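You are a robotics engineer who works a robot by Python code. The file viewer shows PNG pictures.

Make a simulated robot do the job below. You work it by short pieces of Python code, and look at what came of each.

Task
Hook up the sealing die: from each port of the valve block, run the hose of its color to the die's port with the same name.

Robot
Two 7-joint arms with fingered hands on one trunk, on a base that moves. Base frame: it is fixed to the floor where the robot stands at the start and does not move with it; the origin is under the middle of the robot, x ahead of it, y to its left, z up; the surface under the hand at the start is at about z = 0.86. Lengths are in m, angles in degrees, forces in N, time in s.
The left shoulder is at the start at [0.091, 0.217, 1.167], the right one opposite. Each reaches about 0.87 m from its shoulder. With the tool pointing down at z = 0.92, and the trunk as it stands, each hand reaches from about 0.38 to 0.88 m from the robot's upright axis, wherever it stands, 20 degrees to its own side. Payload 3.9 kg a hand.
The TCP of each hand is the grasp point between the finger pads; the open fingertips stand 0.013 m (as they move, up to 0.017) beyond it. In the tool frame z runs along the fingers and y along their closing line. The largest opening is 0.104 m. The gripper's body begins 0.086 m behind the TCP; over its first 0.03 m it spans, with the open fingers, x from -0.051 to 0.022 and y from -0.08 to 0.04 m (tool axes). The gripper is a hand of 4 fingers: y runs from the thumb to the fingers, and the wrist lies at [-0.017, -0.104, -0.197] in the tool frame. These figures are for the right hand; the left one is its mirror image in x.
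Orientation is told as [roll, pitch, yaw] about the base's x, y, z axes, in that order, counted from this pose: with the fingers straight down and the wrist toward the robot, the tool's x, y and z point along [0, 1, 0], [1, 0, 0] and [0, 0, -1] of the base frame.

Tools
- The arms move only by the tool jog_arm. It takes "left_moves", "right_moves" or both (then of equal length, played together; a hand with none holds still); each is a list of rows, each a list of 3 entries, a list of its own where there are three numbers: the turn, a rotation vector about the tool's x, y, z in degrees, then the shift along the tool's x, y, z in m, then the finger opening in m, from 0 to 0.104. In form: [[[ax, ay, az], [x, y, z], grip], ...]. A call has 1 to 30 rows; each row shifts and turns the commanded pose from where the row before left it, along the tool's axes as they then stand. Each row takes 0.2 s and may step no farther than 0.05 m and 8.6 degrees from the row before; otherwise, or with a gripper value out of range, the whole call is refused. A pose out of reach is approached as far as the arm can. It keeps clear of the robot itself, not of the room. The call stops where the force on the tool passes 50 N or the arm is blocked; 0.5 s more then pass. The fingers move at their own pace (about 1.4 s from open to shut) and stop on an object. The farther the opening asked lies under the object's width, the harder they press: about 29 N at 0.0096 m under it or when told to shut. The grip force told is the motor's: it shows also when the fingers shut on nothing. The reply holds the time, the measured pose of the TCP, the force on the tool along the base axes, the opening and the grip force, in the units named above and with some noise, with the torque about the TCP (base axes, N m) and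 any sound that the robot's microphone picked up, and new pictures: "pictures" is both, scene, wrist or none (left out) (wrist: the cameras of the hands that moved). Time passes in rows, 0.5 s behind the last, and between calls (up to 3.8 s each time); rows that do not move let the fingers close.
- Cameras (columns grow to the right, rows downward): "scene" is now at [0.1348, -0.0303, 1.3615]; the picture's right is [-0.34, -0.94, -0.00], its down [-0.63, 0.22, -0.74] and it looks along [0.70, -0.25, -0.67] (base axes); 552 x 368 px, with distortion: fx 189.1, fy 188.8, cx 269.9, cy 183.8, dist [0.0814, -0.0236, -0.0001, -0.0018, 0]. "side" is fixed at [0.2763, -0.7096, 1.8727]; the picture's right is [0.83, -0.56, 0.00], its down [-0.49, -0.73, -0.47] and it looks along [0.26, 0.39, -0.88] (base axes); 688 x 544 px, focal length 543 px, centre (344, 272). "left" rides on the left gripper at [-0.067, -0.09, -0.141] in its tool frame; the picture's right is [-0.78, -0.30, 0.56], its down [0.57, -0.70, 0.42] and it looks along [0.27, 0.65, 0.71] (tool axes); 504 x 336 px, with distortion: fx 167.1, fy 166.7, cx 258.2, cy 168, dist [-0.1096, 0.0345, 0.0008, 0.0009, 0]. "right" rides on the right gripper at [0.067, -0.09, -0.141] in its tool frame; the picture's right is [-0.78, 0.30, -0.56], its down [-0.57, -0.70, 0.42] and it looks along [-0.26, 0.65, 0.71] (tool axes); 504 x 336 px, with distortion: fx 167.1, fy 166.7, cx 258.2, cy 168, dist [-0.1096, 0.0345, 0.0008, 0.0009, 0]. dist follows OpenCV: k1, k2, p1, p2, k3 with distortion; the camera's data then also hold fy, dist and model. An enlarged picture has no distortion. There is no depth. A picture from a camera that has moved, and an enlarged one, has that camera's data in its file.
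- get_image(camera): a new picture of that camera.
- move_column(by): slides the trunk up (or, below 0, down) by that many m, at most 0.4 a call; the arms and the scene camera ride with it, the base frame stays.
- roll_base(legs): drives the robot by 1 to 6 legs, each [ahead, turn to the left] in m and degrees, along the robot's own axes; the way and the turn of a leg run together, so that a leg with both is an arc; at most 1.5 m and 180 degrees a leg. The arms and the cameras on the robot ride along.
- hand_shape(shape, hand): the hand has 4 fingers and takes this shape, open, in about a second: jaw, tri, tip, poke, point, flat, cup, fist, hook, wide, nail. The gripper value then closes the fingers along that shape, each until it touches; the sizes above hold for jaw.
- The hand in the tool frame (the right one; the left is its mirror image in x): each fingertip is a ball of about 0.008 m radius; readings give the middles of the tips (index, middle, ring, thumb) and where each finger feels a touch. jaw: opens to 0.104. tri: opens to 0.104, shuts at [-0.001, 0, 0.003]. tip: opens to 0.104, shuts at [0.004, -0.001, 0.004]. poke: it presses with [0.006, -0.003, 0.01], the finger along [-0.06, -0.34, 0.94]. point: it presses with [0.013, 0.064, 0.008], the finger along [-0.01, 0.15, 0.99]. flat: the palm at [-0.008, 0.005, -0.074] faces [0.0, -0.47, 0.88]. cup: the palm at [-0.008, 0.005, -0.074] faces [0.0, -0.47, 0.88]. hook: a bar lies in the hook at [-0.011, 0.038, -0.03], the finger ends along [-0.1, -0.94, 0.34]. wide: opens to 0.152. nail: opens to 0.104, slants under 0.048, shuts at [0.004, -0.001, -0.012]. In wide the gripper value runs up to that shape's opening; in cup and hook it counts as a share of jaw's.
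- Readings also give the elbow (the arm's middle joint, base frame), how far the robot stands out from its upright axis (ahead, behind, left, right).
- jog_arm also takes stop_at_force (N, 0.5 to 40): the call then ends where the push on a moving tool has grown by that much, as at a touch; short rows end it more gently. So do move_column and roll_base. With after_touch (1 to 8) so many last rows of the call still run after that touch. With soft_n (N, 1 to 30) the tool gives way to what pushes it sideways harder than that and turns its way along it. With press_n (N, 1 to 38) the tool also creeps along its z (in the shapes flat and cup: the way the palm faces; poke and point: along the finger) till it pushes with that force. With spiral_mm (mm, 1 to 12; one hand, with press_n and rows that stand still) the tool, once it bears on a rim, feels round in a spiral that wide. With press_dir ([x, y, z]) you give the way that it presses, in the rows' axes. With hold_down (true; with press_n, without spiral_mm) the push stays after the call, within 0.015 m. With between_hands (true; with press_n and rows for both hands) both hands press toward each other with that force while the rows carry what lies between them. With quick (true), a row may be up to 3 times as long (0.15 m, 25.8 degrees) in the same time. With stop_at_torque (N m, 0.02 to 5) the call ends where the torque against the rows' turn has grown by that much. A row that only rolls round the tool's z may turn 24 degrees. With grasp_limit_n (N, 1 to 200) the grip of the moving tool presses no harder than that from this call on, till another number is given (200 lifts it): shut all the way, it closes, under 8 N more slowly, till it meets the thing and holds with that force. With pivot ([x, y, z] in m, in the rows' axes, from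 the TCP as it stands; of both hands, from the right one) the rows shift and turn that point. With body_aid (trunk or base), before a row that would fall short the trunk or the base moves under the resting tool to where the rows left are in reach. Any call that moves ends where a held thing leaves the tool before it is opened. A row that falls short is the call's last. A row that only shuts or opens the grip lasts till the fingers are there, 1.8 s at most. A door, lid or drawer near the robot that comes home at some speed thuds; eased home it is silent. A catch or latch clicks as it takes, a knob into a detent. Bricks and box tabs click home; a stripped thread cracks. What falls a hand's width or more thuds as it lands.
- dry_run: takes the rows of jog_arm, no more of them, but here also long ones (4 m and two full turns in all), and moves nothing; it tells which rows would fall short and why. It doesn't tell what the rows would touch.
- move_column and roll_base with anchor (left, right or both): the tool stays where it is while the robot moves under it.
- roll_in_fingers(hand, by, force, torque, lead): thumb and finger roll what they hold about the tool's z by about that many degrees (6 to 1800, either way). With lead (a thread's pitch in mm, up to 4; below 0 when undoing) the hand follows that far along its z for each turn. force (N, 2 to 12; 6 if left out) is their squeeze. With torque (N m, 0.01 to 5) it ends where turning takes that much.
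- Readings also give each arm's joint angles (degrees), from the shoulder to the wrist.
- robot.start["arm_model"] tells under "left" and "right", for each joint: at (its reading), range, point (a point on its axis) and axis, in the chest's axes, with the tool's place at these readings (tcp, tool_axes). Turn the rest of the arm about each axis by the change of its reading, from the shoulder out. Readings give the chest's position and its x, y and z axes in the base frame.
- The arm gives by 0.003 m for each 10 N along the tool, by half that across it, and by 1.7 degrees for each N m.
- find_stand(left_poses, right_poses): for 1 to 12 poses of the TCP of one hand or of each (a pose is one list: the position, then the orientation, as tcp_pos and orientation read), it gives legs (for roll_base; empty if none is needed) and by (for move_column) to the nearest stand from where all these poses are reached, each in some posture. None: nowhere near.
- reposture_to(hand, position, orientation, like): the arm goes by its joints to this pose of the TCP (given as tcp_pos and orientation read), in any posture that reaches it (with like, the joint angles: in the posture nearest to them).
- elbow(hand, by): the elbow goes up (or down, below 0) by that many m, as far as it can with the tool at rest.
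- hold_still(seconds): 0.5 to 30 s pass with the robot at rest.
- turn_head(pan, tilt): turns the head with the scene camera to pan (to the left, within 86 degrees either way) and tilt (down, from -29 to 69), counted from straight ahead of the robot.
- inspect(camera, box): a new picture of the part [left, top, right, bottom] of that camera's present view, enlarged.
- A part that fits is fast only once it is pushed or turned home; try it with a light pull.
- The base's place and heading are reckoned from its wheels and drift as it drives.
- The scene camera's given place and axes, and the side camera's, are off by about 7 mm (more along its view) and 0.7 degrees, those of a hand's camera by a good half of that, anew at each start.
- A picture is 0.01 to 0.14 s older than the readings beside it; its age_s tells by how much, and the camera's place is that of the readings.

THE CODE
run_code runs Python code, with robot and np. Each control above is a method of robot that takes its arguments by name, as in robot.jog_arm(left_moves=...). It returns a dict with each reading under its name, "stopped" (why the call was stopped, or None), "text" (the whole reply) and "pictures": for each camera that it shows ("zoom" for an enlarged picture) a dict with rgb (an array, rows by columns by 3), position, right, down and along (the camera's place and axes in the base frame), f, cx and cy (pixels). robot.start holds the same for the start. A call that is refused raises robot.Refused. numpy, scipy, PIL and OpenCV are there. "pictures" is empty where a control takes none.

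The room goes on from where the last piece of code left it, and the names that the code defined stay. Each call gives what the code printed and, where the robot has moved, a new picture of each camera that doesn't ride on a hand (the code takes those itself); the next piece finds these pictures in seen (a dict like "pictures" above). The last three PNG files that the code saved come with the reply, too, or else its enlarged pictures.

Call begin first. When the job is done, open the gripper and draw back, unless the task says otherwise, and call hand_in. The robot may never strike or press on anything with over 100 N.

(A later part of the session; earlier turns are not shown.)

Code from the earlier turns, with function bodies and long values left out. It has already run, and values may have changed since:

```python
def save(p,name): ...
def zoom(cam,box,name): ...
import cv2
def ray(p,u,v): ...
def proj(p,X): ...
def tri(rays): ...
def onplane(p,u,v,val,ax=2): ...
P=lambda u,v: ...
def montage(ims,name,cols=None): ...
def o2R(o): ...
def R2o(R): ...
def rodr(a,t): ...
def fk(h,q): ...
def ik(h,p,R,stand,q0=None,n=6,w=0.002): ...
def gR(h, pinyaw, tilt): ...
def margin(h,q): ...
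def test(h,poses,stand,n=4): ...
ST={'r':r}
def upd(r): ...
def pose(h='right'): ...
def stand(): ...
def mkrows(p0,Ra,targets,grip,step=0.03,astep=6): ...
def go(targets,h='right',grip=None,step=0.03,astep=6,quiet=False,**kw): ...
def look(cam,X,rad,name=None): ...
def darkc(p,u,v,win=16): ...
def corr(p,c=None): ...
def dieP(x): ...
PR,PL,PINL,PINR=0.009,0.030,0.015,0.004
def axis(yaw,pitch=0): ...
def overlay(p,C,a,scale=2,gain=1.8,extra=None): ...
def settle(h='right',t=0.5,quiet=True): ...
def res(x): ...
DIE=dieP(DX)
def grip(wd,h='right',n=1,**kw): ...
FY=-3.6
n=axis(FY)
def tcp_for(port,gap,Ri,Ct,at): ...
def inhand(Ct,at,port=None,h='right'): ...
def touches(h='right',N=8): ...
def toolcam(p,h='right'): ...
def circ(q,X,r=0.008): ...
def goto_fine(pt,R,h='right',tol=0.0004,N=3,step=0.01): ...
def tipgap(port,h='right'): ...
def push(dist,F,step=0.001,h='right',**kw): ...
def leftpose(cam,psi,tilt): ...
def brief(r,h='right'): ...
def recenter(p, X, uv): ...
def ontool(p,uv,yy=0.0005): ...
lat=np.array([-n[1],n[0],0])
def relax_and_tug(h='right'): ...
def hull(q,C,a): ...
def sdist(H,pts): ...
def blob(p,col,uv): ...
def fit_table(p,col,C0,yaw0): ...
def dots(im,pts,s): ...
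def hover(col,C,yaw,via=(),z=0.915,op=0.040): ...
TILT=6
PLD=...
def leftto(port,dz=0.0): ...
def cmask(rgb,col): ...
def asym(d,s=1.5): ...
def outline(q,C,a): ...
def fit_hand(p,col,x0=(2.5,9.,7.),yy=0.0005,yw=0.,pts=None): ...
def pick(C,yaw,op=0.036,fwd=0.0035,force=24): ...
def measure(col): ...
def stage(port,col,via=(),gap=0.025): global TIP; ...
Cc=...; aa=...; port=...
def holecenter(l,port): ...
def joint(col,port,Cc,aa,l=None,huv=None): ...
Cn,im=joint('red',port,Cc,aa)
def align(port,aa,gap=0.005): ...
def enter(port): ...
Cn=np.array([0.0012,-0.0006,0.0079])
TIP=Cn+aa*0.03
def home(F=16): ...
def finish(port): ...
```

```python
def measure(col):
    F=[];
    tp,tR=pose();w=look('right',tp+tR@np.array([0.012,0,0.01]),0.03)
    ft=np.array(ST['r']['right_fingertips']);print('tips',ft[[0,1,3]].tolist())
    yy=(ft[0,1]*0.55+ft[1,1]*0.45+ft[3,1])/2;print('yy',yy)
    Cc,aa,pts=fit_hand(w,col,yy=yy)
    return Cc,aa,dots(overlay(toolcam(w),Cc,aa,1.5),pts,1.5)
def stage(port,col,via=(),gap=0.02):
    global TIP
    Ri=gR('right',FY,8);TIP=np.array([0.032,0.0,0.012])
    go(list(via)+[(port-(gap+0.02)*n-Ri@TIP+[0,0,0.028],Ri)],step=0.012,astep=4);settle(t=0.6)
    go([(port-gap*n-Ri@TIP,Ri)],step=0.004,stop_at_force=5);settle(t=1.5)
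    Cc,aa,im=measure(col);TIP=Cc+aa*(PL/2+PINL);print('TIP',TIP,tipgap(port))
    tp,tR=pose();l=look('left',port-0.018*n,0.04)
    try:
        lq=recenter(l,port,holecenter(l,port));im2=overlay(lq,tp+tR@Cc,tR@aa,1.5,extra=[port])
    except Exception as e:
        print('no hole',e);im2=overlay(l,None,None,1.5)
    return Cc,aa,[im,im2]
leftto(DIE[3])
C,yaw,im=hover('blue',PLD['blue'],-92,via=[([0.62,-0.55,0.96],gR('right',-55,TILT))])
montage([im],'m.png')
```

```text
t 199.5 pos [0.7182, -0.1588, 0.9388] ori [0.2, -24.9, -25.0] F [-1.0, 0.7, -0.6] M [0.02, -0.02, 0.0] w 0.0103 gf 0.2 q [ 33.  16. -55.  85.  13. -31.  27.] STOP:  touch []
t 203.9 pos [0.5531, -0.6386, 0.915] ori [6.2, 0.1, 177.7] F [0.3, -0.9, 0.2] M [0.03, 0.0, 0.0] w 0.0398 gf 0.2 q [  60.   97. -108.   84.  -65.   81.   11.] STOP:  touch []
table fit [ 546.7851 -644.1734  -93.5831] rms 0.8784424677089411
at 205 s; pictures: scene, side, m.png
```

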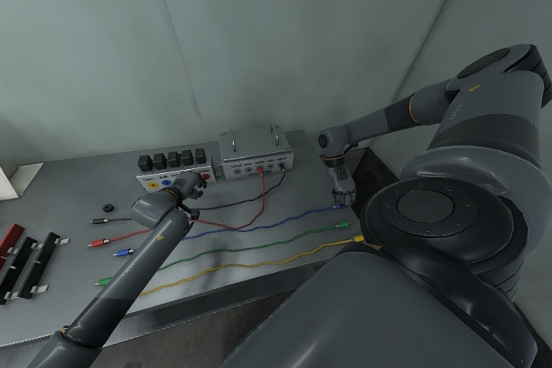

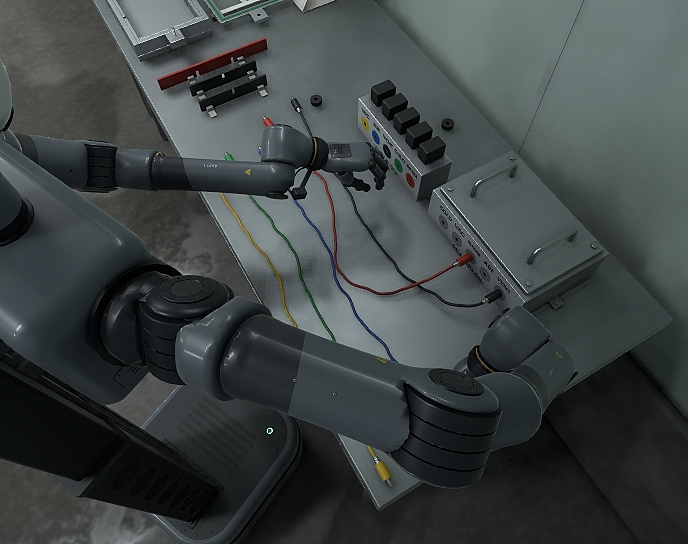

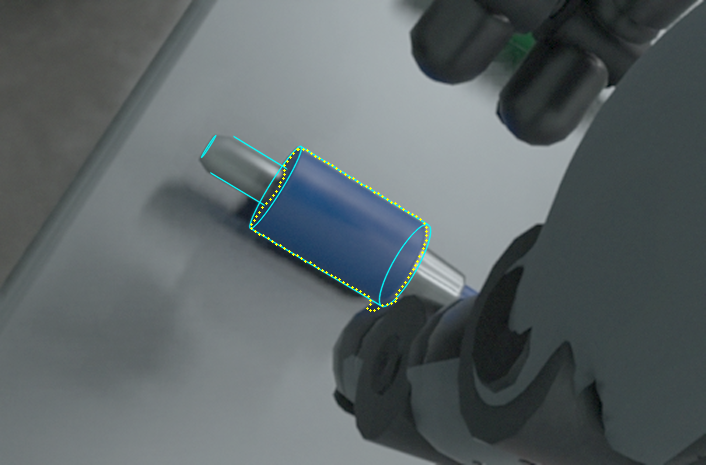

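```python
ok=pick(C,yaw,fwd=0.004)
if ok:
    port=DIE[3]+[-0.0005,0,0]
    Cc,aa,ims=stage(port,'blue',via=[([0.63,-0.56,0.935],gR('right',-45,7))]);montage(ims,'m.png',2)
```

```text
t 211.8 pos [0.5465, -0.6405, 0.8742] ori [6.0, 0.0, 176.2] F [0.5, -0.4, 0.5] M [0.03, 0.01, -0.02] w 0.0341 gf 0.0 q [  60.   92. -114.   80.  -61.   75.   10.] STOP: stopped in row 8 (right hand): the force on the tool changed by as muc touch [False, True, False, False]
xy err [0.0005 0.0003]
t 213.5 pos [0.5464, -0.6405, 0.8742] ori [6.0, 0.0, 176.2] F [0.26, 0.04, 0.21] M [0.01, 0.03, 0.01] w 0.0209 gf 0.0 q [  60.   92. -114.   80.  -61.   75.   10.] STOP:  touch []
t 215.0 pos [0.5464, -0.6405, 0.8744] ori [6.1, 0.0, 176.2] F [-0.31, -0.11, 0.89] M [-0.03, -0.04, 0.02] w 0.0092 gf 24.0 q [  60.   92. -114.   80.  -61.   75.   10.] STOP:  touch [True, True, False, True]
t 216.6 pos [0.5475, -0.6416, 0.9147] ori [6.0, 0.0, 176.2] F [-0.1, -0.1, 0.0] M [0.0, 0.01, 0.01] w 0.0091 gf 24.1 q [  63.   98. -112.   85.  -63.   80.   11.] STOP:  touch [True, True, False, True]
t 222.3 pos [0.7195, -0.4369, 0.9339] ori [7.7, 0.2, -93.5] F [0.9, -0.6, -0.6] M [-0.01, 0.01, 0.01] w 0.0099 gf 24.1 q [  80.   69. -106.   86. -106.   84.  -26.] STOP:  touch [True, True, False, True]
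t 225.3 pos [0.7435, -0.4413, 0.9066] ori [7.8, 0.2, -93.6] F [0.2, 0.3, 0.2] M [-0.04, -0.01, -0.01] w 0.0098 gf 24.1 q [  77.   64. -106.   77. -105.   81.  -28.] STOP:  touch [True, True, False, True]
tips [[0.0077, 0.0137, 0.004], [-0.0109, 0.0142, 0.0044], [-0.0004, -0.0137, 0.0026]]
yy 0.00011250000000000062
hand fit [1.9778 9.0964 6.1639] inliers 0.55
TIP [0.0318 0.0001 0.0123] [-0.0189 -0.0009 -0.0001]
at 227 s; pictures: scene, side, m.png
```

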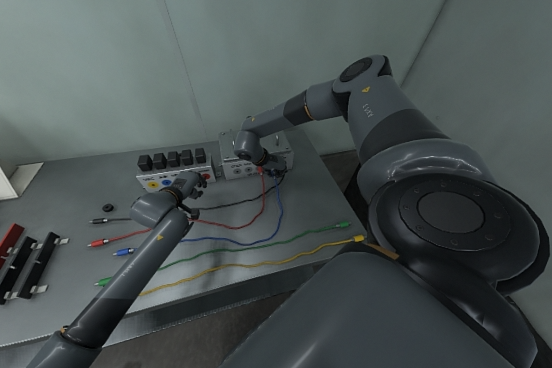

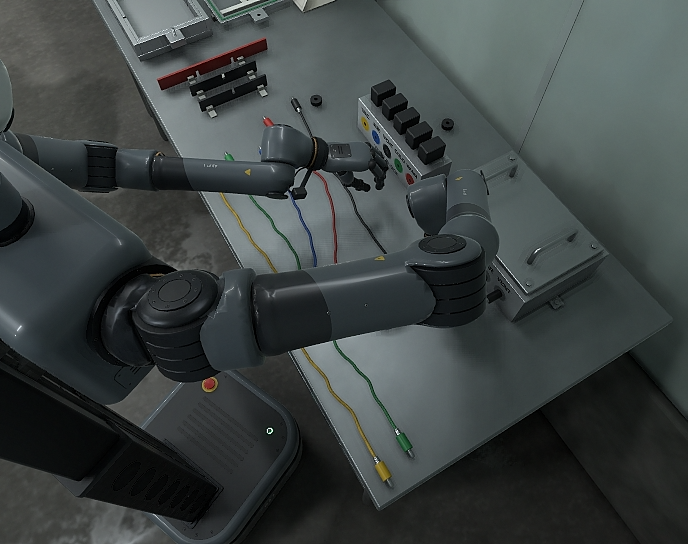

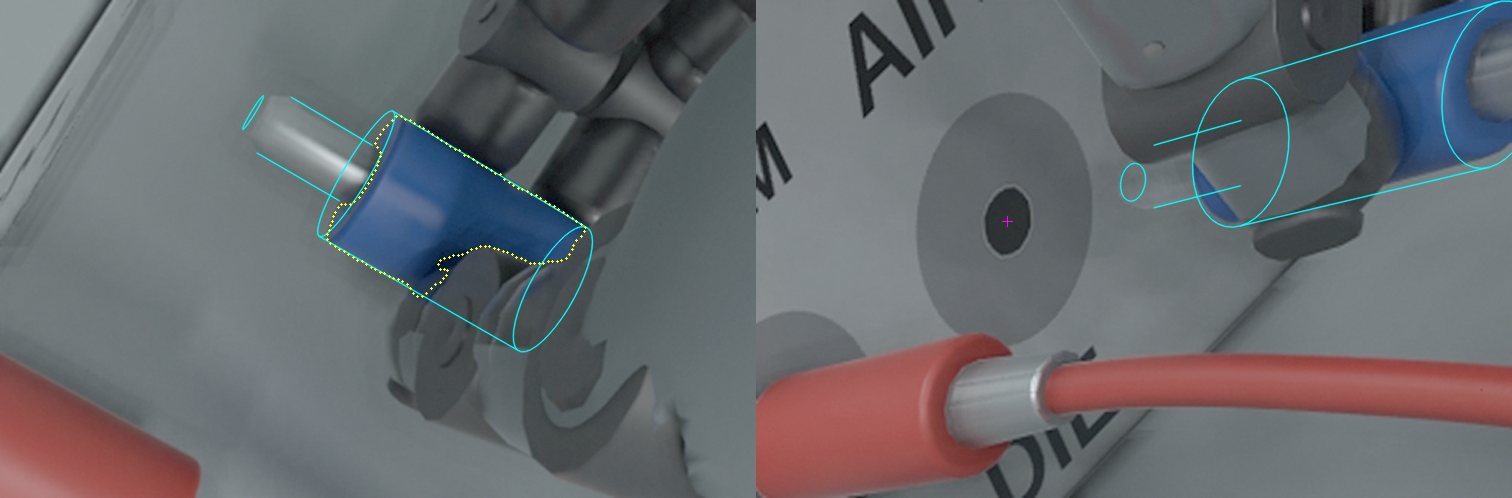

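```python
def insert(port,aa):
    align(port,aa)
    ims=enter(port);g=tipgap(port)
    if g[0]>0.006 and home(): ims+=finish(port);print('DONE')
    else: print('NOT HOME')
    montage(ims,'m.png',2)
insert(port,aa)
```

```text
aligned [-0.0029 -0.0023 -0.0002]
t 237.9 pos [0.7702, -0.4434, 0.9077] ori [7.1, 0.1, -93.4] F [-4.8, 1.1, 0.0] M [0.01, -0.01, 0.0] w 0.0101 gf 23.7 q [  76.   61. -105.   69. -104.   81.  -34.] STOP:  touch [True, True, False, True]
depth,lat,z [ 0.0077 -0.001   0.0005]
t 238.5 pos [0.7703, -0.4433, 0.9076] ori [7.1, 0.1, -93.4] F [-5.01, 0.65, 0.45] M [-0.02, 0.01, 0.01] w 0.0101 gf 24.3 q [  76.   61. -105.   69. -104.   81.  -34.] STOP:  touch [True, True, False, True]
t 241.5 pos [0.7791, -0.4441, 0.9083] ori [6.6, 0.1, -93.6] F [-18.1, 0.6, -0.1] M [0.0, 0.1, 0.0] w 0.0102 gf 24.1 q [  76.   59. -105.   65. -103.   81.  -37.] STOP:  touch [True, True, False, True]
   heard snap
depth,lat,z [ 0.0165 -0.0013  0.0008]
heard snap
relaxed 1.239733684830192 [ 0.0151 -0.0015 -0.    ]
t 250.2 pos [0.7777, -0.4441, 0.9069] ori [7.2, 0.1, -93.4] F [1.8, 0.4, 1.5] M [0.05, -0.07, 0.06] w 0.0097 gf 23.7 q [  76.   60. -105.   68. -104.   81.  -35.] STOP: stopped in row 6 (right hand): the force on the tool changed by as muc touch [True, True, False, True]
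depth,lat,z [ 0.0152 -0.0013 -0.0003]
pull 1.5199415056662162 None
t 252.1 pos [0.7777, -0.4442, 0.9072] ori [7.2, 0.1, -93.5] F [2.4, 0.0, 0.4] M [0.01, -0.05, -0.02] w 0.0096 gf 24.2 q [  76.   60. -105.   68. -104.   81.  -35.] STOP: stopped in row 4 (right hand): the force on the tool changed by as muc touch [True, True, False, True]
depth,lat,z [ 0.0152 -0.0014  0.    ]
pull 2.45207244179749 [ 0.0152 -0.0014  0.0001] None
t 255.0 pos [0.778, -0.4439, 0.9072] ori [7.2, 0.1, -93.5] F [0.06, 0.63, 0.33] M [-0.03, -0.02, 0.01] w 0.025 gf 0.1 q [  76.   60. -105.   67. -104.   81.  -35.] STOP:  touch [False, True, False, False]
t 257.3 pos [0.7648, -0.4436, 0.9379] ori [7.2, 0.1, -93.5] F [0.1, 0.2, 0.7] M [0.0, 0.01, -0.04] w 0.0246 gf 0.0 q [  79.   65. -105.   74. -104.   84.  -34.] STOP:  touch []
DONE
at 260 s; pictures: scene, side, m.png
```

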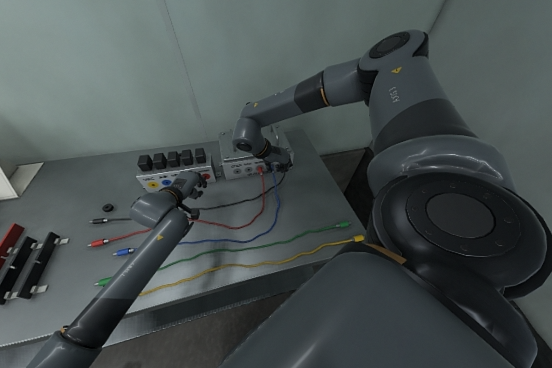

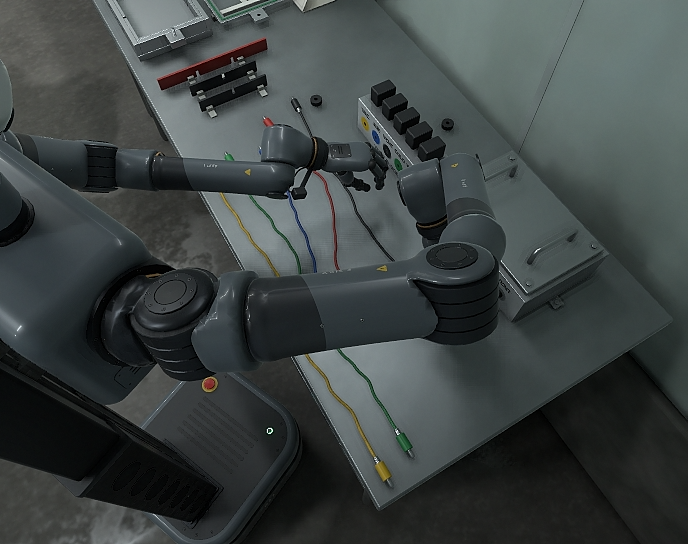

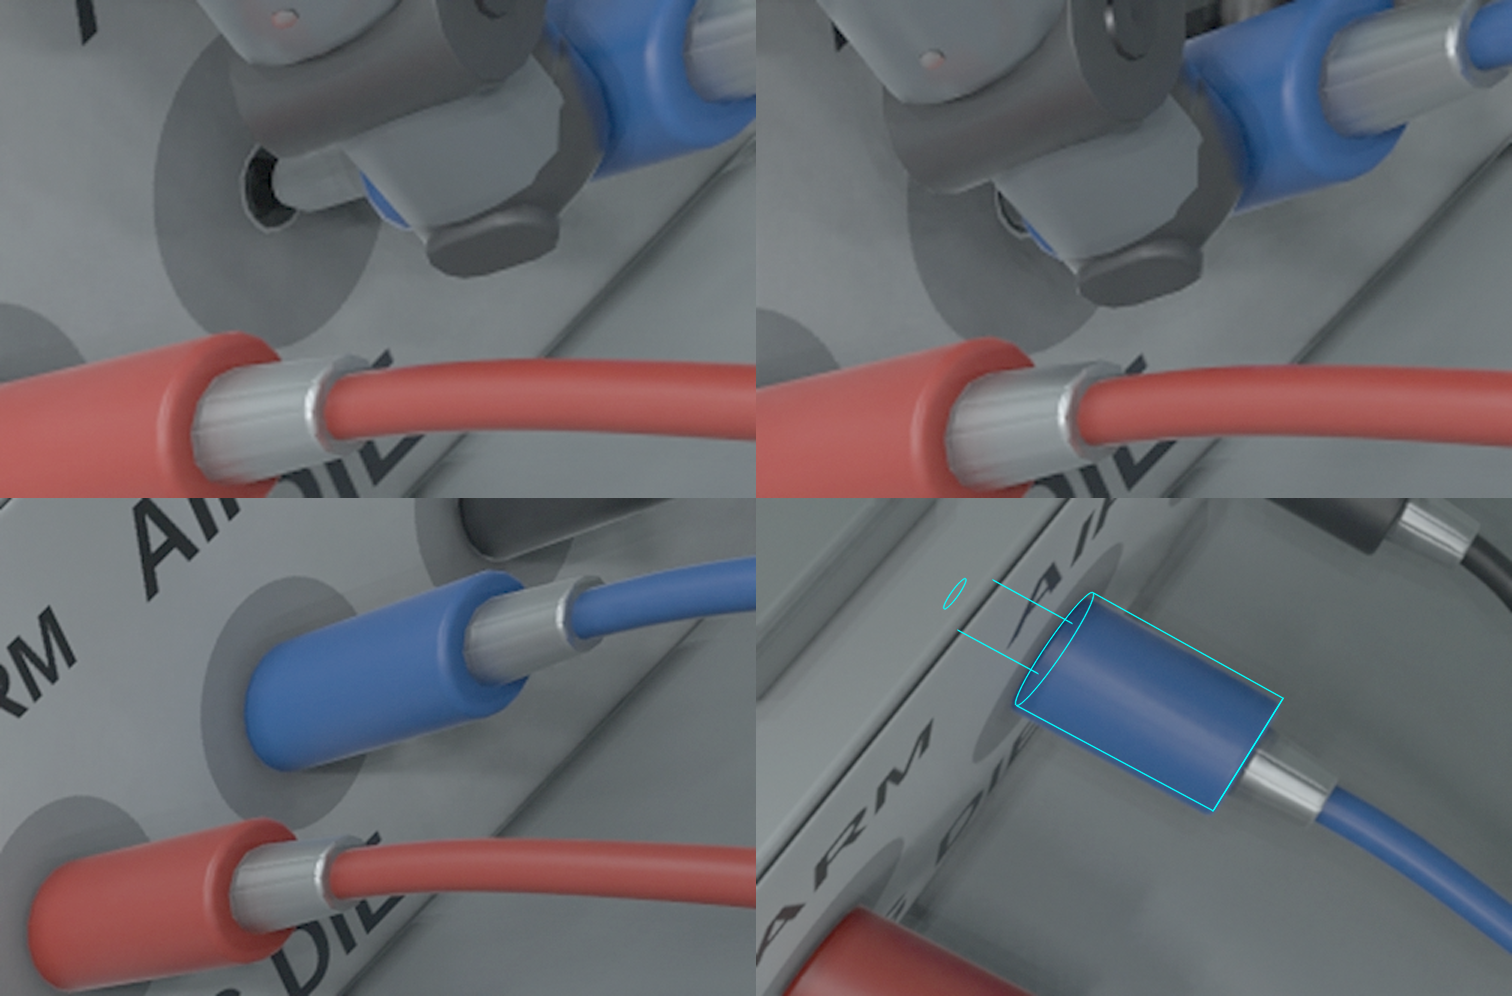

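```python
def align(port,aa,gap=0.005):
    pit=np.degrees(np.arctan2(aa[2],aa[0]));Ri=gR('right',FY,float(np.clip(pit+1,7,12)))
    go([(port-(gap+0.005)*n-Ri@TIP,Ri)],step=0.005,quiet=True);settle(t=1.5)
    for i in range(3):
        g=tipgap(port);tp,tR=pose();print(' g',g)
        if i>0 and np.hypot(g[1],g[2])<0.0009: break
        go([(tp-0.5*g[1]*lat-[0,0,0.7*g[2]]+n*max(0.001,(-gap-g[0])*0.7),tR)],step=0.002,quiet=True);settle(t=1.0)
    print('aligned',tipgap(port))
leftto(DIE[0])
C,yaw,im=hover('green',PLD['green']+[0.005,0,0],-92,via=[([0.60,-0.55,0.965],gR('right',-50,TILT))])
montage([im],'m.png')
```

```text
t 262.5 pos [0.7286, -0.0154, 0.9392] ori [0.0, -25.0, -25.1] F [-0.1, 0.4, 0.8] M [0.02, 0.04, 0.01] w 0.0103 gf 0.1 q [ 40.  37. -58.  86.  39. -20.  17.] STOP:  touch []
t 266.7 pos [0.4849, -0.6137, 0.915] ori [6.3, 0.1, 178.3] F [0.8, -0.2, -1.1] M [-0.03, -0.01, 0.0] w 0.038 gf 0.1 q [  60.  105. -110.  101.  -70.   76.   19.] STOP:  touch []
table fit [ 471.5605 -614.8954  -92.6707] rms 0.6068573703364829
at 268 s; pictures: scene, side, m.png
```

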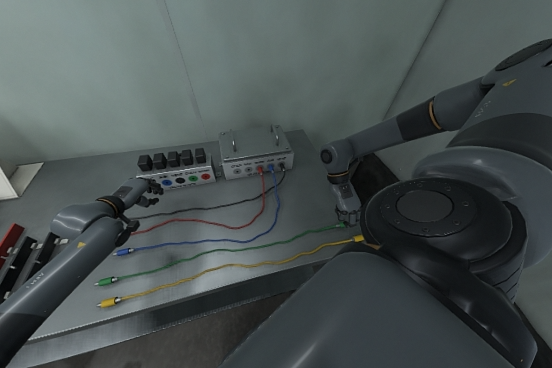

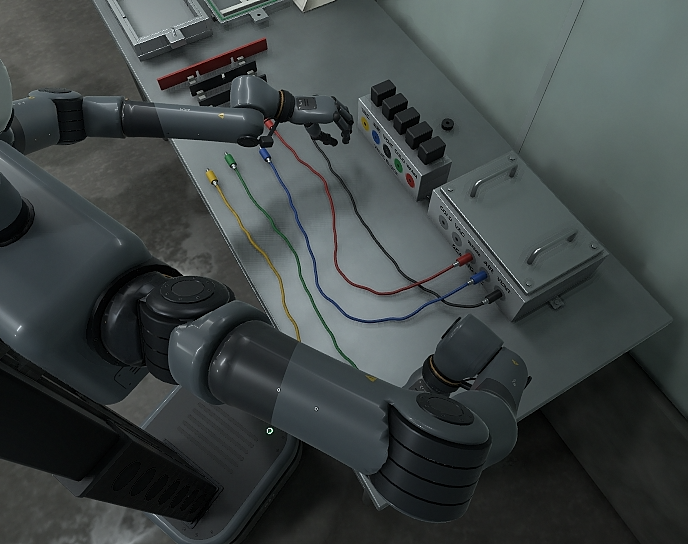

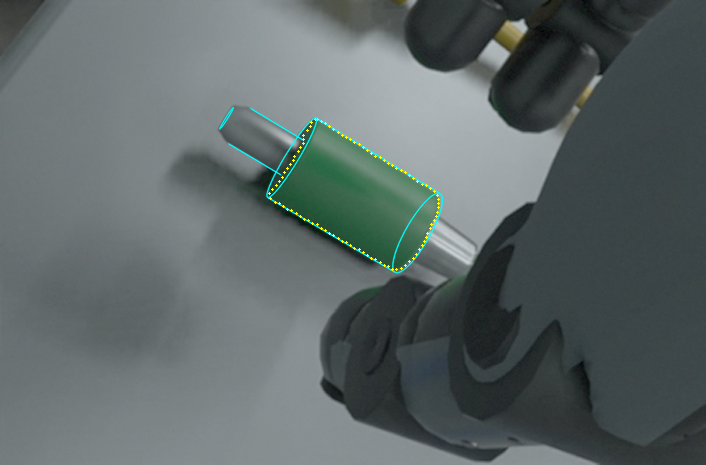

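```python
ok=pick(C,yaw,fwd=0.004)
if ok:
    port=DIE[0]+[-0.0005,0,0]
    Cc,aa,ims=stage(port,'green',via=[([0.55,-0.59,0.99],gR('right',-75,7)),([0.68,-0.47,1.01],gR('right',-50,7)),([0.72,-0.33,1.0],gR('right',-20,7))]);montage(ims,'m.png',2)
```

```text
t 275.1 pos [0.4729, -0.6113, 0.8736] ori [5.9, 0.1, 177.5] F [-0.4, 0.0, 0.8] M [0.01, 0.0, -0.01] w 0.0357 gf 0.1 q [  58.   99. -115.   98.  -68.   68.   18.] STOP: stopped in row 9 (right hand): the force on the tool changed by as muc touch [False, True, False, False]
xy err [-0.0013  0.0004]
t 276.8 pos [0.4728, -0.6113, 0.8737] ori [5.9, 0.1, 177.5] F [-0.02, -0.07, 0.52] M [0.0, -0.03, 0.01] w 0.0208 gf 3.6 q [  58.   99. -115.   98.  -68.   68.   18.] STOP:  touch [True, True, False, True]
t 277.7 pos [0.4731, -0.6114, 0.8736] ori [6.0, 0.1, 177.5] F [0.21, 0.01, 0.72] M [-0.06, 0.0, -0.01] w 0.0178 gf 24.6 q [  58.   99. -115.   98.  -68.   68.   18.] STOP:  touch [True, True, False, True]
t 279.4 pos [0.4729, -0.61, 0.9141] ori [5.9, 0.1, 177.5] F [0.2, 0.5, -1.4] M [-0.02, -0.02, 0.02] w 0.0177 gf 24.1 q [  61.  106. -112.  103.  -70.   74.   19.] STOP:  touch [True, True, False, True]
t 289.3 pos [0.7321, -0.2964, 0.9333] ori [7.7, -0.2, -93.8] F [-0.4, -0.1, -0.3] M [0.0, 0.03, 0.01] w 0.0156 gf 24.1 q [  81.   45. -102.   68. -101.   92.  -22.] STOP:  touch [True, True, False, True]
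t 292.2 pos [0.7493, -0.2938, 0.9034] ori [8.0, 0.1, -93.6] F [0.1, 0.5, 0.2] M [-0.02, -0.01, -0.02] w 0.0156 gf 23.6 q [  78.   40. -102.   59. -102.   89.  -26.] STOP:  touch [True, True, False, True]
tips [[0.0074, 0.0144, 0.0035], [-0.0111, 0.0153, 0.0027], [0.0003, -0.0119, 0.0008]]
yy 0.001452499999999999
hand fit [2.8722 9.4542 3.8757] inliers 0.53
TIP [0.0328 0.0015 0.0115] [-0.0203 -0.0011 -0.002 ]
no hole 'NoneType' object is not subscriptable
at 294 s; pictures: scene, side, m.png
```

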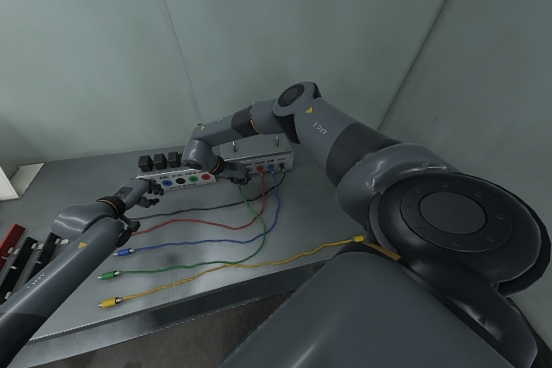

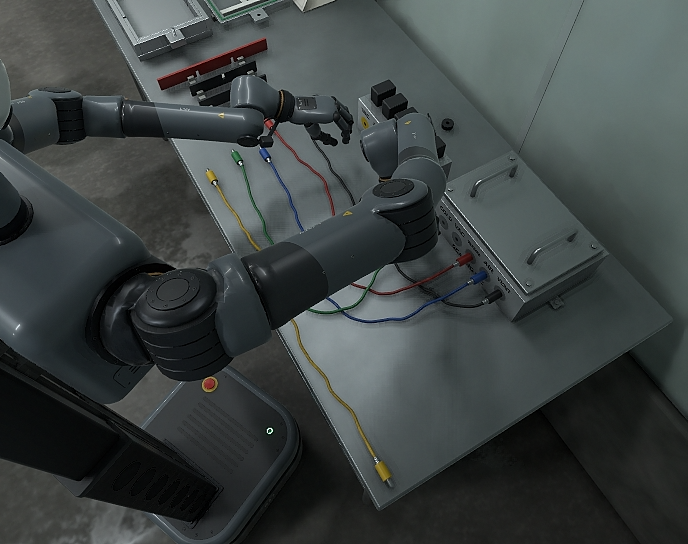

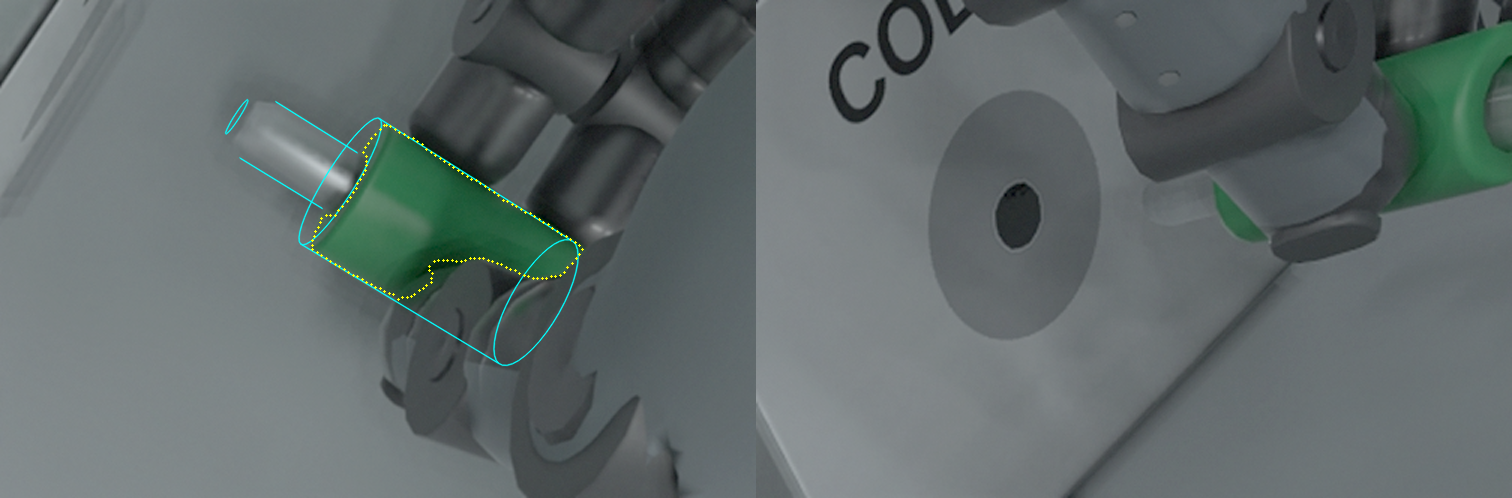

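```python
def holecenter(l,port):
    q=corr(l);uv=proj(q,port)[0]
    g=cv2.GaussianBlur(l['rgb'].astype(np.float32).mean(2),(0,0),1.5)
    rad=0.0045/np.linalg.norm(port-l['position'])*l['f']
    best=None
    for thr in (16,20,24,28,33,40):
        m=(g<thr).astype(np.uint8);m=cv2.morphologyEx(m,cv2.MORPH_OPEN,np.ones((7,7),np.uint8));nn,lab,st,c=cv2.connectedComponentsWithStats(m)
        for k in range(1,nn):
            A=st[k,4]/(np.pi*rad**2);d=np.linalg.norm(c[k]-uv)/rad
            if 0.4<A<1.3 and d<7 and st[k,4]/(st[k,2]*st[k,3])>0.68:
                if best is None or d<best[0]+0.3: best=(d,c[k])
    return best[1]
def sideview(port,Cc,aa,huv=None):
    settle(t=0.5);tp,tR=pose();l=look('left',port-0.018*n,0.04)
    huv=holecenter(l,port) if huv is None else huv;print('hole',huv*1.5,proj(corr(l),port)*1.5)
    lq=recenter(l,port,huv);return lq,overlay(lq,tp+tR@Cc,tR@aa,1.5,extra=[port])
lq,im=sideview(port,Cc,aa);montage([im],'m.png')
```

```text
hole [261.6834 214.6198] [[264.2649 282.376 ]]
at 294 s; pictures: scene, side, m.png
```

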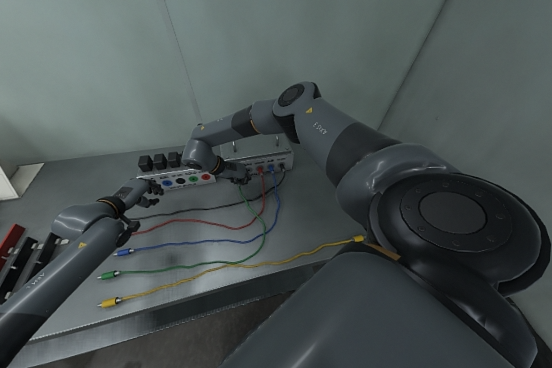

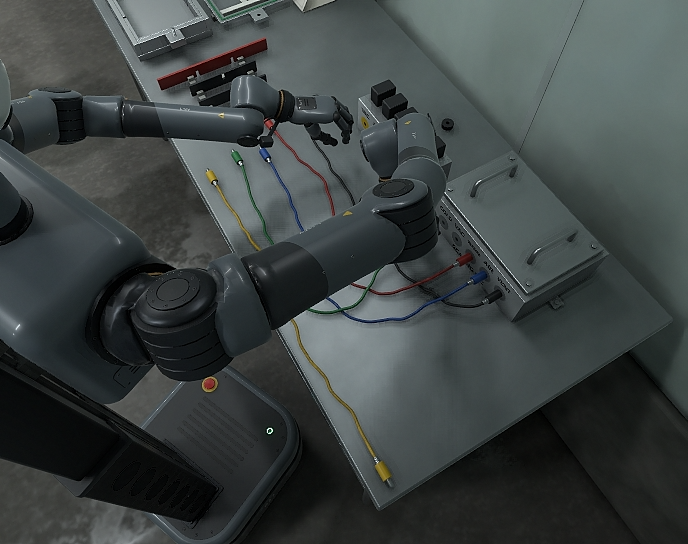

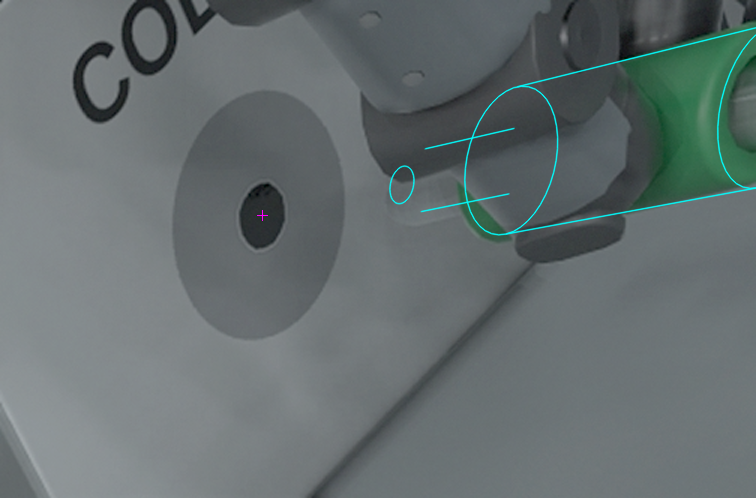

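```python
def retip(lq,uv):
    tp,tR=pose();cam=corr(toolcam(dict(lq,cam='right')))['position'];d=TIP-cam;d/=np.linalg.norm(d)
    o,dl=ray(lq,uv[0]/1.5,uv[1]/1.5);X,e=tri([(cam,d),(tR.T@(o-tp),tR.T@dl)])
    X=cam+d*((X-cam)@d);print('tip',TIP,'->',X,e);return X
TIP=retip(lq,(398,199))
aa=np.array([np.cos(0.115),0,np.sin(0.115)])
insert(port,aa)
```

```text
tip [0.0328 0.0015 0.0115] -> [0.0326 0.0021 0.0125] [0.0008227560801318321, 0.0008227560801318337]
 g [-0.0099 -0.0015  0.0017]
 g [-0.0041  0.0004 -0.0004]
aligned [-0.0041  0.0004 -0.0004]
t 301.3 pos [0.7712, -0.2932, 0.9069] ori [7.4, 0.2, -93.8] F [-1.7, -0.4, 0.3] M [-0.02, 0.02, 0.0] w 0.0156 gf 24.1 q [  78.   38. -101.   52. -101.   89.  -30.] STOP: stopped in row 12 (right hand): the force on the tool changed by as mu touch [True, True, False, True]
depth,lat,z [ 0.0012  0.0005 -0.0002]
t 301.9 pos [0.7712, -0.2932, 0.9069] ori [7.4, 0.2, -93.8] F [-2.28, -0.69, -0.45] M [0.0, 0.02, 0.03] w 0.0156 gf 24.1 q [  78.   38. -101.   52. -101.   89.  -30.] STOP:  touch [True, True, False, True]
NOT HOME
at 302 s; pictures: scene, side, m.png
```

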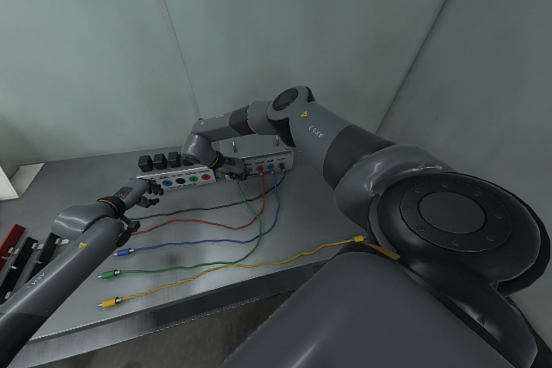

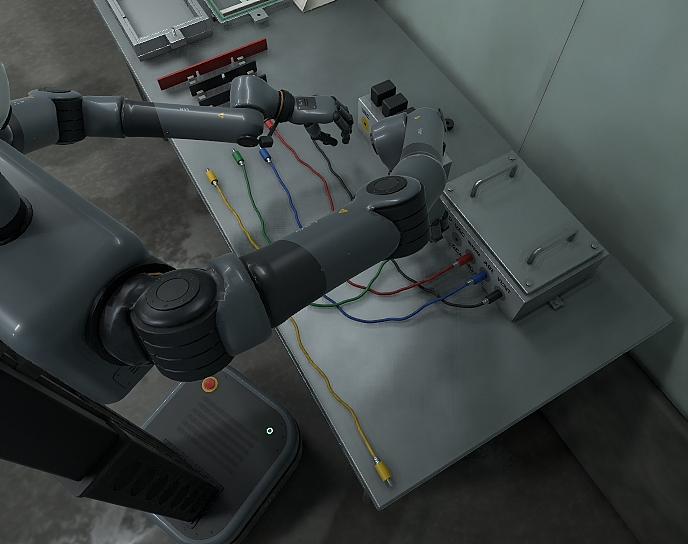

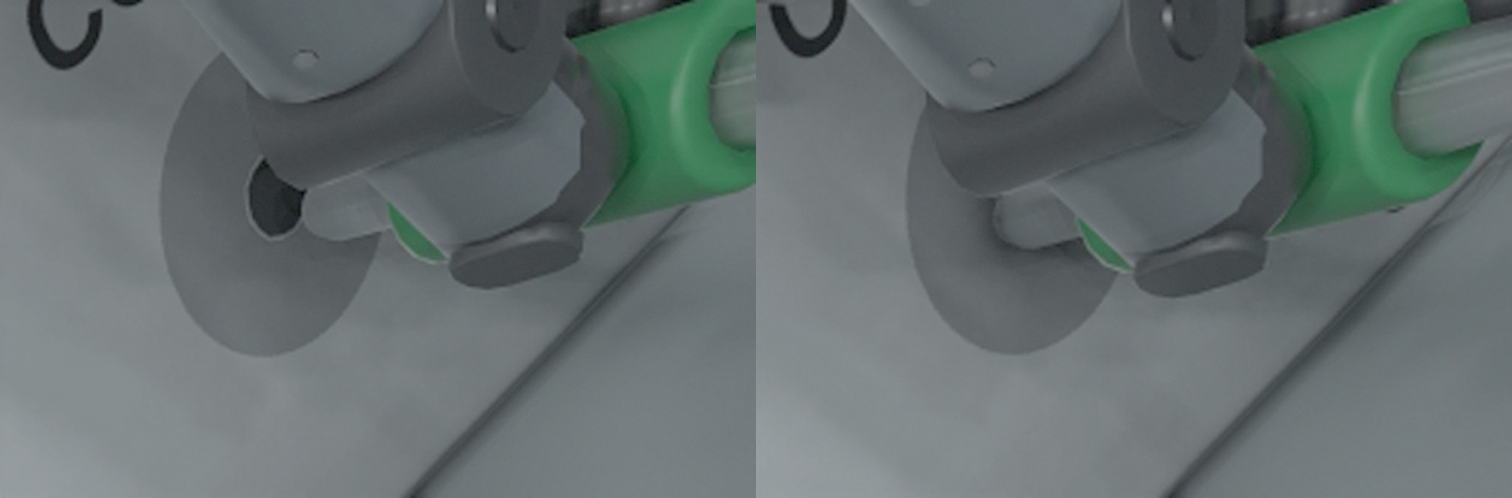

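```python
l=look('left',port-0.008*n,0.02)
montage([overlay(l,None,None,2.5,gain=2.0)],'m.png');print(l['f'])
```

```text
1865.5
at 302 s; pictures: m.png
```

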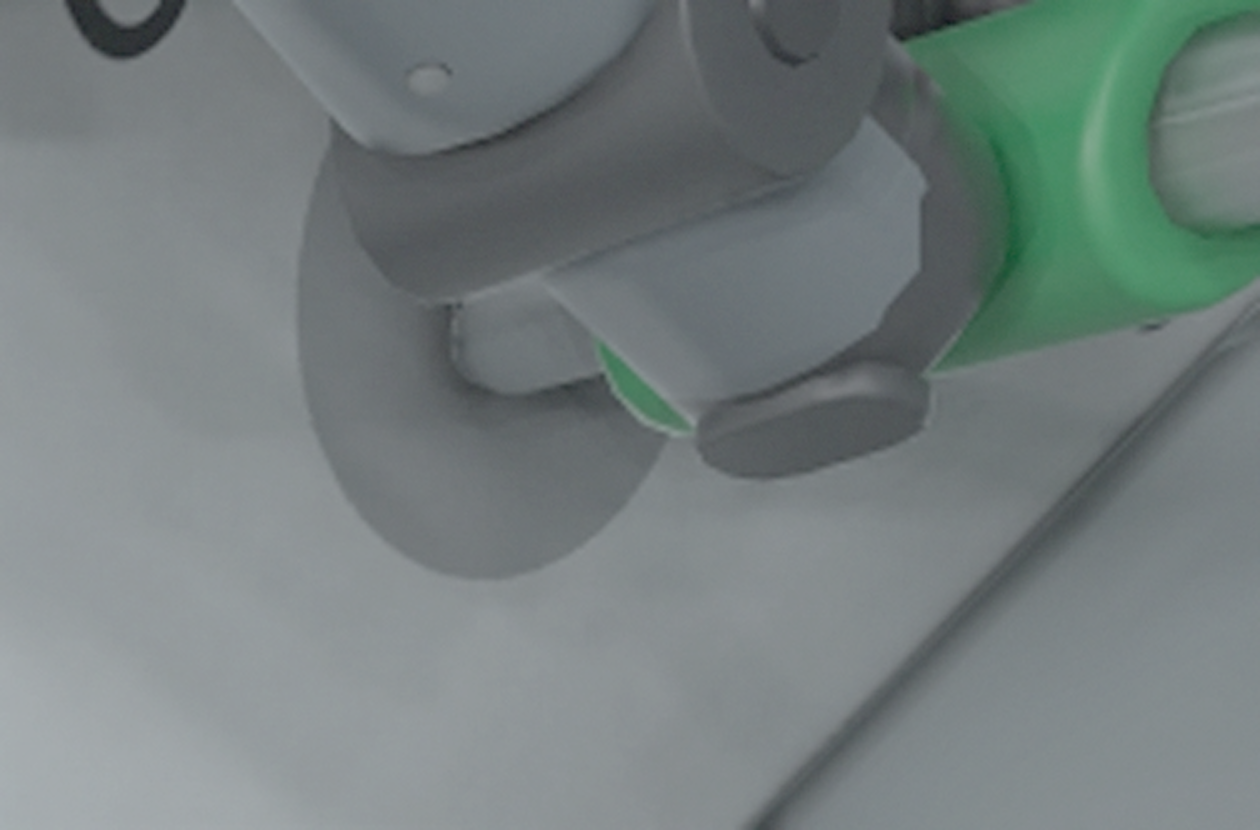

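```python
TIP=TIP+np.array([-0.0008,0,0.002])
tp,tR=pose();go([(tp-n*0.003+[0,0,0.002],tR)],step=0.002);settle(t=1);print(tipgap(port))
def insert2(port):
    ims=enter(port);g=tipgap(port)
    if g[0]>0.0055 and home(): ims+=finish(port);print('DONE')
    else: print('NOT HOME')
    montage(ims,'m.png',2)
insert2(port)
```

```text
t 302.5 pos [0.7687, -0.2943, 0.9088] ori [7.4, 0.2, -93.8] F [-0.5, 0.1, -0.2] M [0.02, 0.01, 0.02] w 0.0158 gf 24.7 q [  78.   39. -101.   54. -101.   89.  -30.] STOP:  touch [True, True, False, True]
[-0.0016 -0.0009 -0.0004]
t 305.4 pos [0.7723, -0.2941, 0.9097] ori [7.3, 0.2, -93.7] F [-2.8, 0.1, -0.5] M [-0.05, 0.03, 0.04] w 0.0159 gf 24.7 q [  78.   38. -101.   52. -101.   89.  -31.] STOP: stopped in row 7 (right hand): the force on the tool changed by as muc touch [True, True, False, True]
depth,lat,z [ 0.0018 -0.0003  0.0004]
t 306.0 pos [0.7724, -0.2941, 0.9096] ori [7.2, 0.2, -93.7] F [-2.83, 0.44, 0.19] M [0.01, -0.01, 0.02] w 0.0159 gf 23.8 q [  78.   38. -101.   52. -101.   89.  -31.] STOP:  touch [True, True, False, True]
NOT HOME
at 306 s; pictures: scene, side, m.png
```

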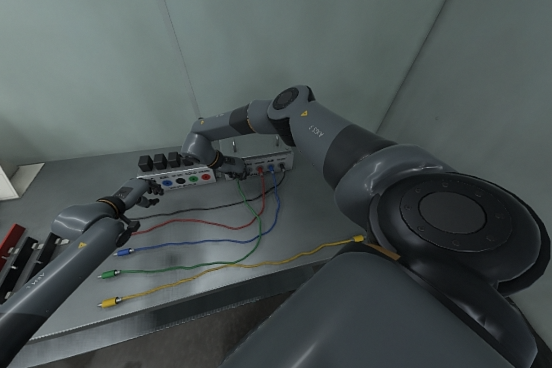

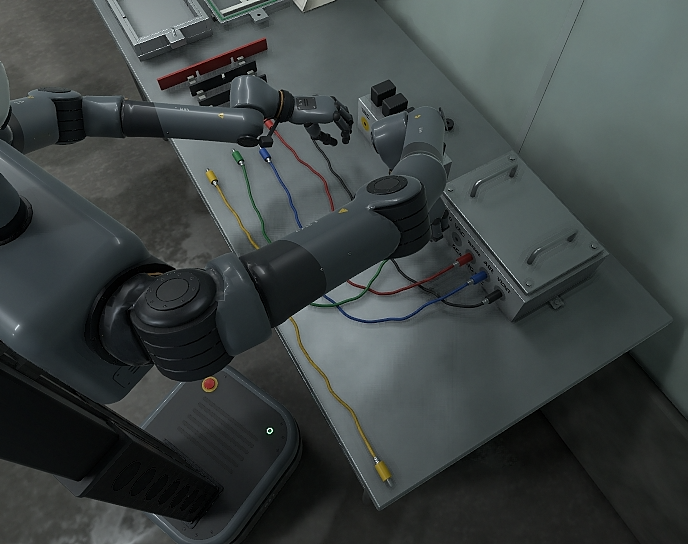

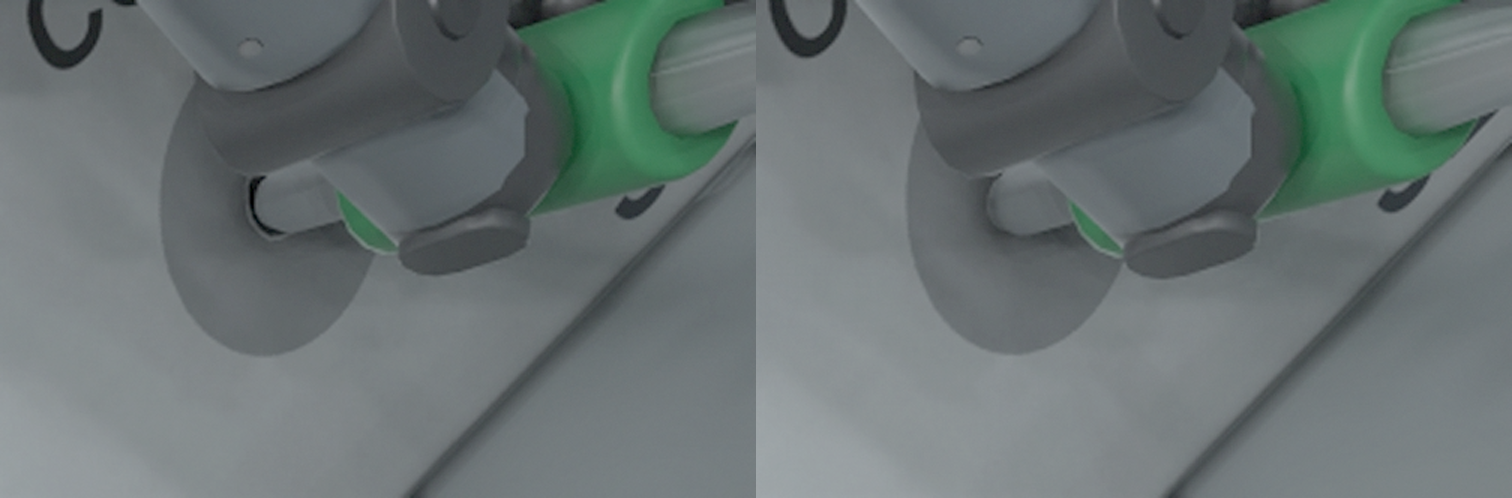

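```python
l=look('left',port-0.012*n,0.03);u0=proj(l,port)[0]
J=np.stack([(proj(l,port+v*0.001)[0]-u0)*1.5 for v in (lat,np.array([0,0,1.]),n)],1);print(J)
off=np.linalg.solve(J[:,:2],[-20,6]);print('lat,z mm',off)
tp,tR=pose();go([(tp-n*0.004,tR)],step=0.002);settle(t=0.6)
tp,tR=pose();go([(tp-lat*off[0]/1000-[0,0,off[1]/1000],tR)],step=0.002);settle(t=1);print(tipgap(port))
insert2(port)
```

```text
[[-5.867  -3.4873 -8.0559]
 [ 5.8908 -7.7162  2.2312]]
lat,z mm [2.6628 1.2553]
t 306.7 pos [0.7691, -0.2921, 0.9097] ori [7.3, 0.2, -93.7] F [0.6, 0.3, -1.0] M [0.03, 0.0, 0.03] w 0.016 gf 23.6 q [  78.   38. -101.   53. -101.   89.  -30.] STOP:  touch [True, True, False, True]
t 308.1 pos [0.7698, -0.2956, 0.9092] ori [7.3, 0.2, -93.7] F [0.2, -0.1, 0.1] M [0.02, 0.01, 0.04] w 0.0158 gf 23.7 q [  78.   39. -101.   54. -101.   89.  -30.] STOP:  touch [True, True, False, True]
[-0.0007 -0.0017 -0.0001]
t 312.1 pos [0.78, -0.2969, 0.9094] ori [7.1, 0.0, -93.7] F [-4.7, 1.0, -0.1] M [-0.05, 0.02, -0.03] w 0.0158 gf 23.8 q [  78.   37. -101.   49. -101.   89.  -33.] STOP:  touch [True, True, False, True]
depth,lat,z [ 0.0096 -0.0026 -0.    ]
t 312.7 pos [0.78, -0.2968, 0.9094] ori [7.1, 0.0, -93.7] F [-4.86, -0.25, 0.36] M [0.04, 0.02, -0.06] w 0.0157 gf 24.1 q [  78.   37. -101.   49. -101.   89.  -33.] STOP:  touch [True, True, False, True]
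t 315.7 pos [0.7904, -0.2982, 0.9126] ori [7.5, -0.2, -94.1] F [-13.5, -1.6, 8.9] M [-0.08, -0.11, -0.25] w 0.0135 gf 5.0 q [  78.   36. -101.   45. -101.   89.  -35.] STOP:  touch [True, True, False, True]
depth,lat,z [ 0.0202 -0.0035  0.0034]
heard None
NOT HOME
at 316 s; pictures: scene, side, m.png
```

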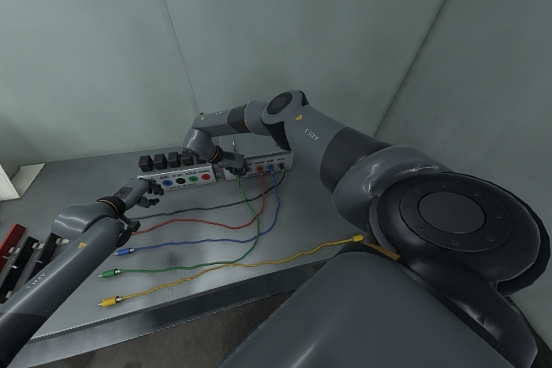

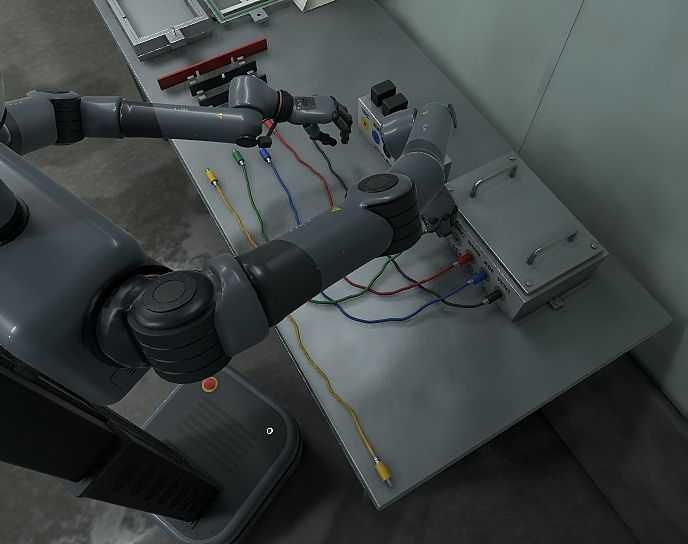

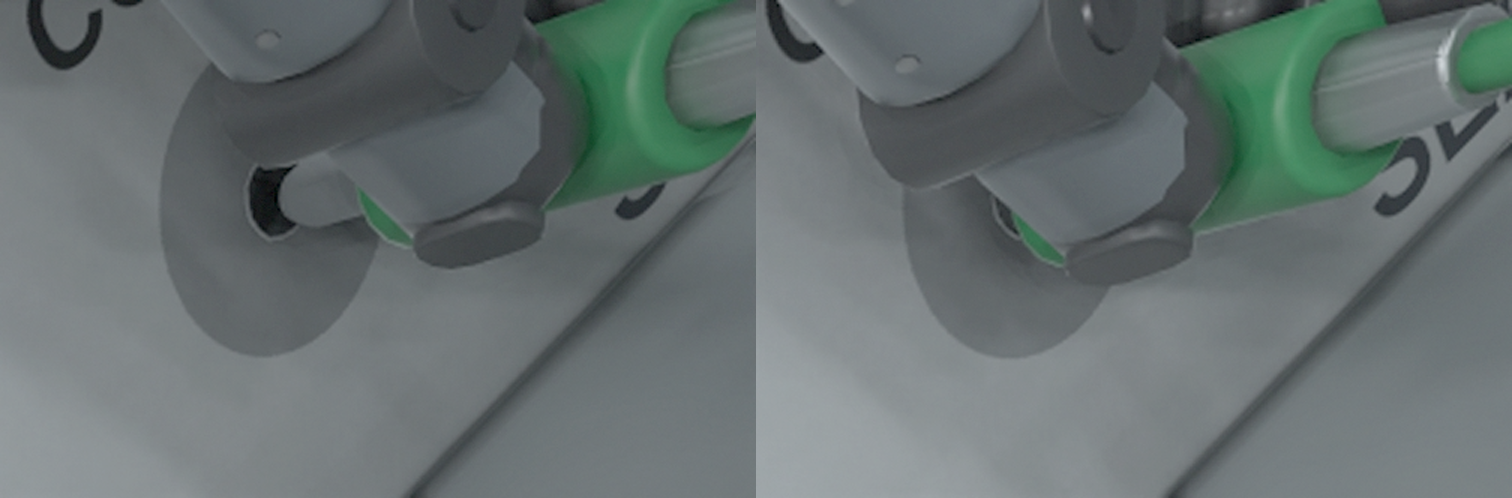

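```python
print(ST['r']['text'][ST['r']['text'].find('right_tcp'):])
settle(t=0.6,quiet=False);print(ST['r'].get('right_touch'),ST['r']['right_fingertips'])
tp,tR=pose()
l=look('left',port-0.018*n,0.045);w=look('right',tp,0.04);s=look('scene',port-0.02*n,0.05)
montage([overlay(l,None,None,1.5),overlay(w,None,None,1.5),overlay(s,None,None,1.3)],'m.png',2)
```

```text
right_tcp_pos: [0.7904, -0.2982, 0.9126]
right_orientation: [7.5, -0.2, -94.1]
right_ft_force: [-13.5, -1.6, 8.9]
right_moment: [-0.08, -0.11, -0.25]
right_width: 0.0135
right_grip_force: 5.0
right_shape: tri
right_fingertips: [[0.0082, 0.0123, 0.0033], [-0.0109, 0.0148, 0.0033], [-0.0302, -0.0077, -0.0586], [-0.0004, -0.0086, 0.0005]]
right_touch: [[0.009, 0.0103, 0.0055], [-0.0108, 0.009, 0.0073], -, [0.0001, -0.0038, 0.0064]]
right_joint angles: [77.5, 35.6, -100.7, 44.7, -101.1, 88.8, -35.1]
right_elbow: [0.5503, -0.4025, 1.2719]
right joints allow a turn about the tool's z of: [30.0, -220.0]
trunk travel left (down, up): [-0.753, 0.187]
robot x, y, heading: [0.1043, -0.2533, 20.2]
stands out: [0.733, 0.243, 0.427, 0.372]
chest position: [0.0998, -0.2515, 1.3015]
chest axes: [[0.9377, 0.3474, 0.0031], [-0.3474, 0.9377, -0.001], [-0.0033, -0.0002, 1.0]]
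head pan, tilt: [-37.9, 50.0]
t 316.3 pos [0.7904, -0.2982, 0.9125] ori [7.6, -0.3, -94.3] F [-13.45, -1.92, 8.96] M [-0.04, -0.11, -0.22] w 0.0136 gf 5.3 q [  78.   36. -101.   45. -101.   89.  -35.] STOP:  touch [True, True, False, True]
[[0.0091, 0.0097, 0.0064], [-0.0109, 0.0092, 0.0063], None, [-0.0002, -0.0036, 0.0061]] [[0.0082, 0.0123, 0.0033], [-0.0109, 0.0148, 0.0033], [-0.0302, -0.0077, -0.0586], [-0.0004, -0.0086, 0.0005]]
at 316 s; pictures: scene, side, m.png
```

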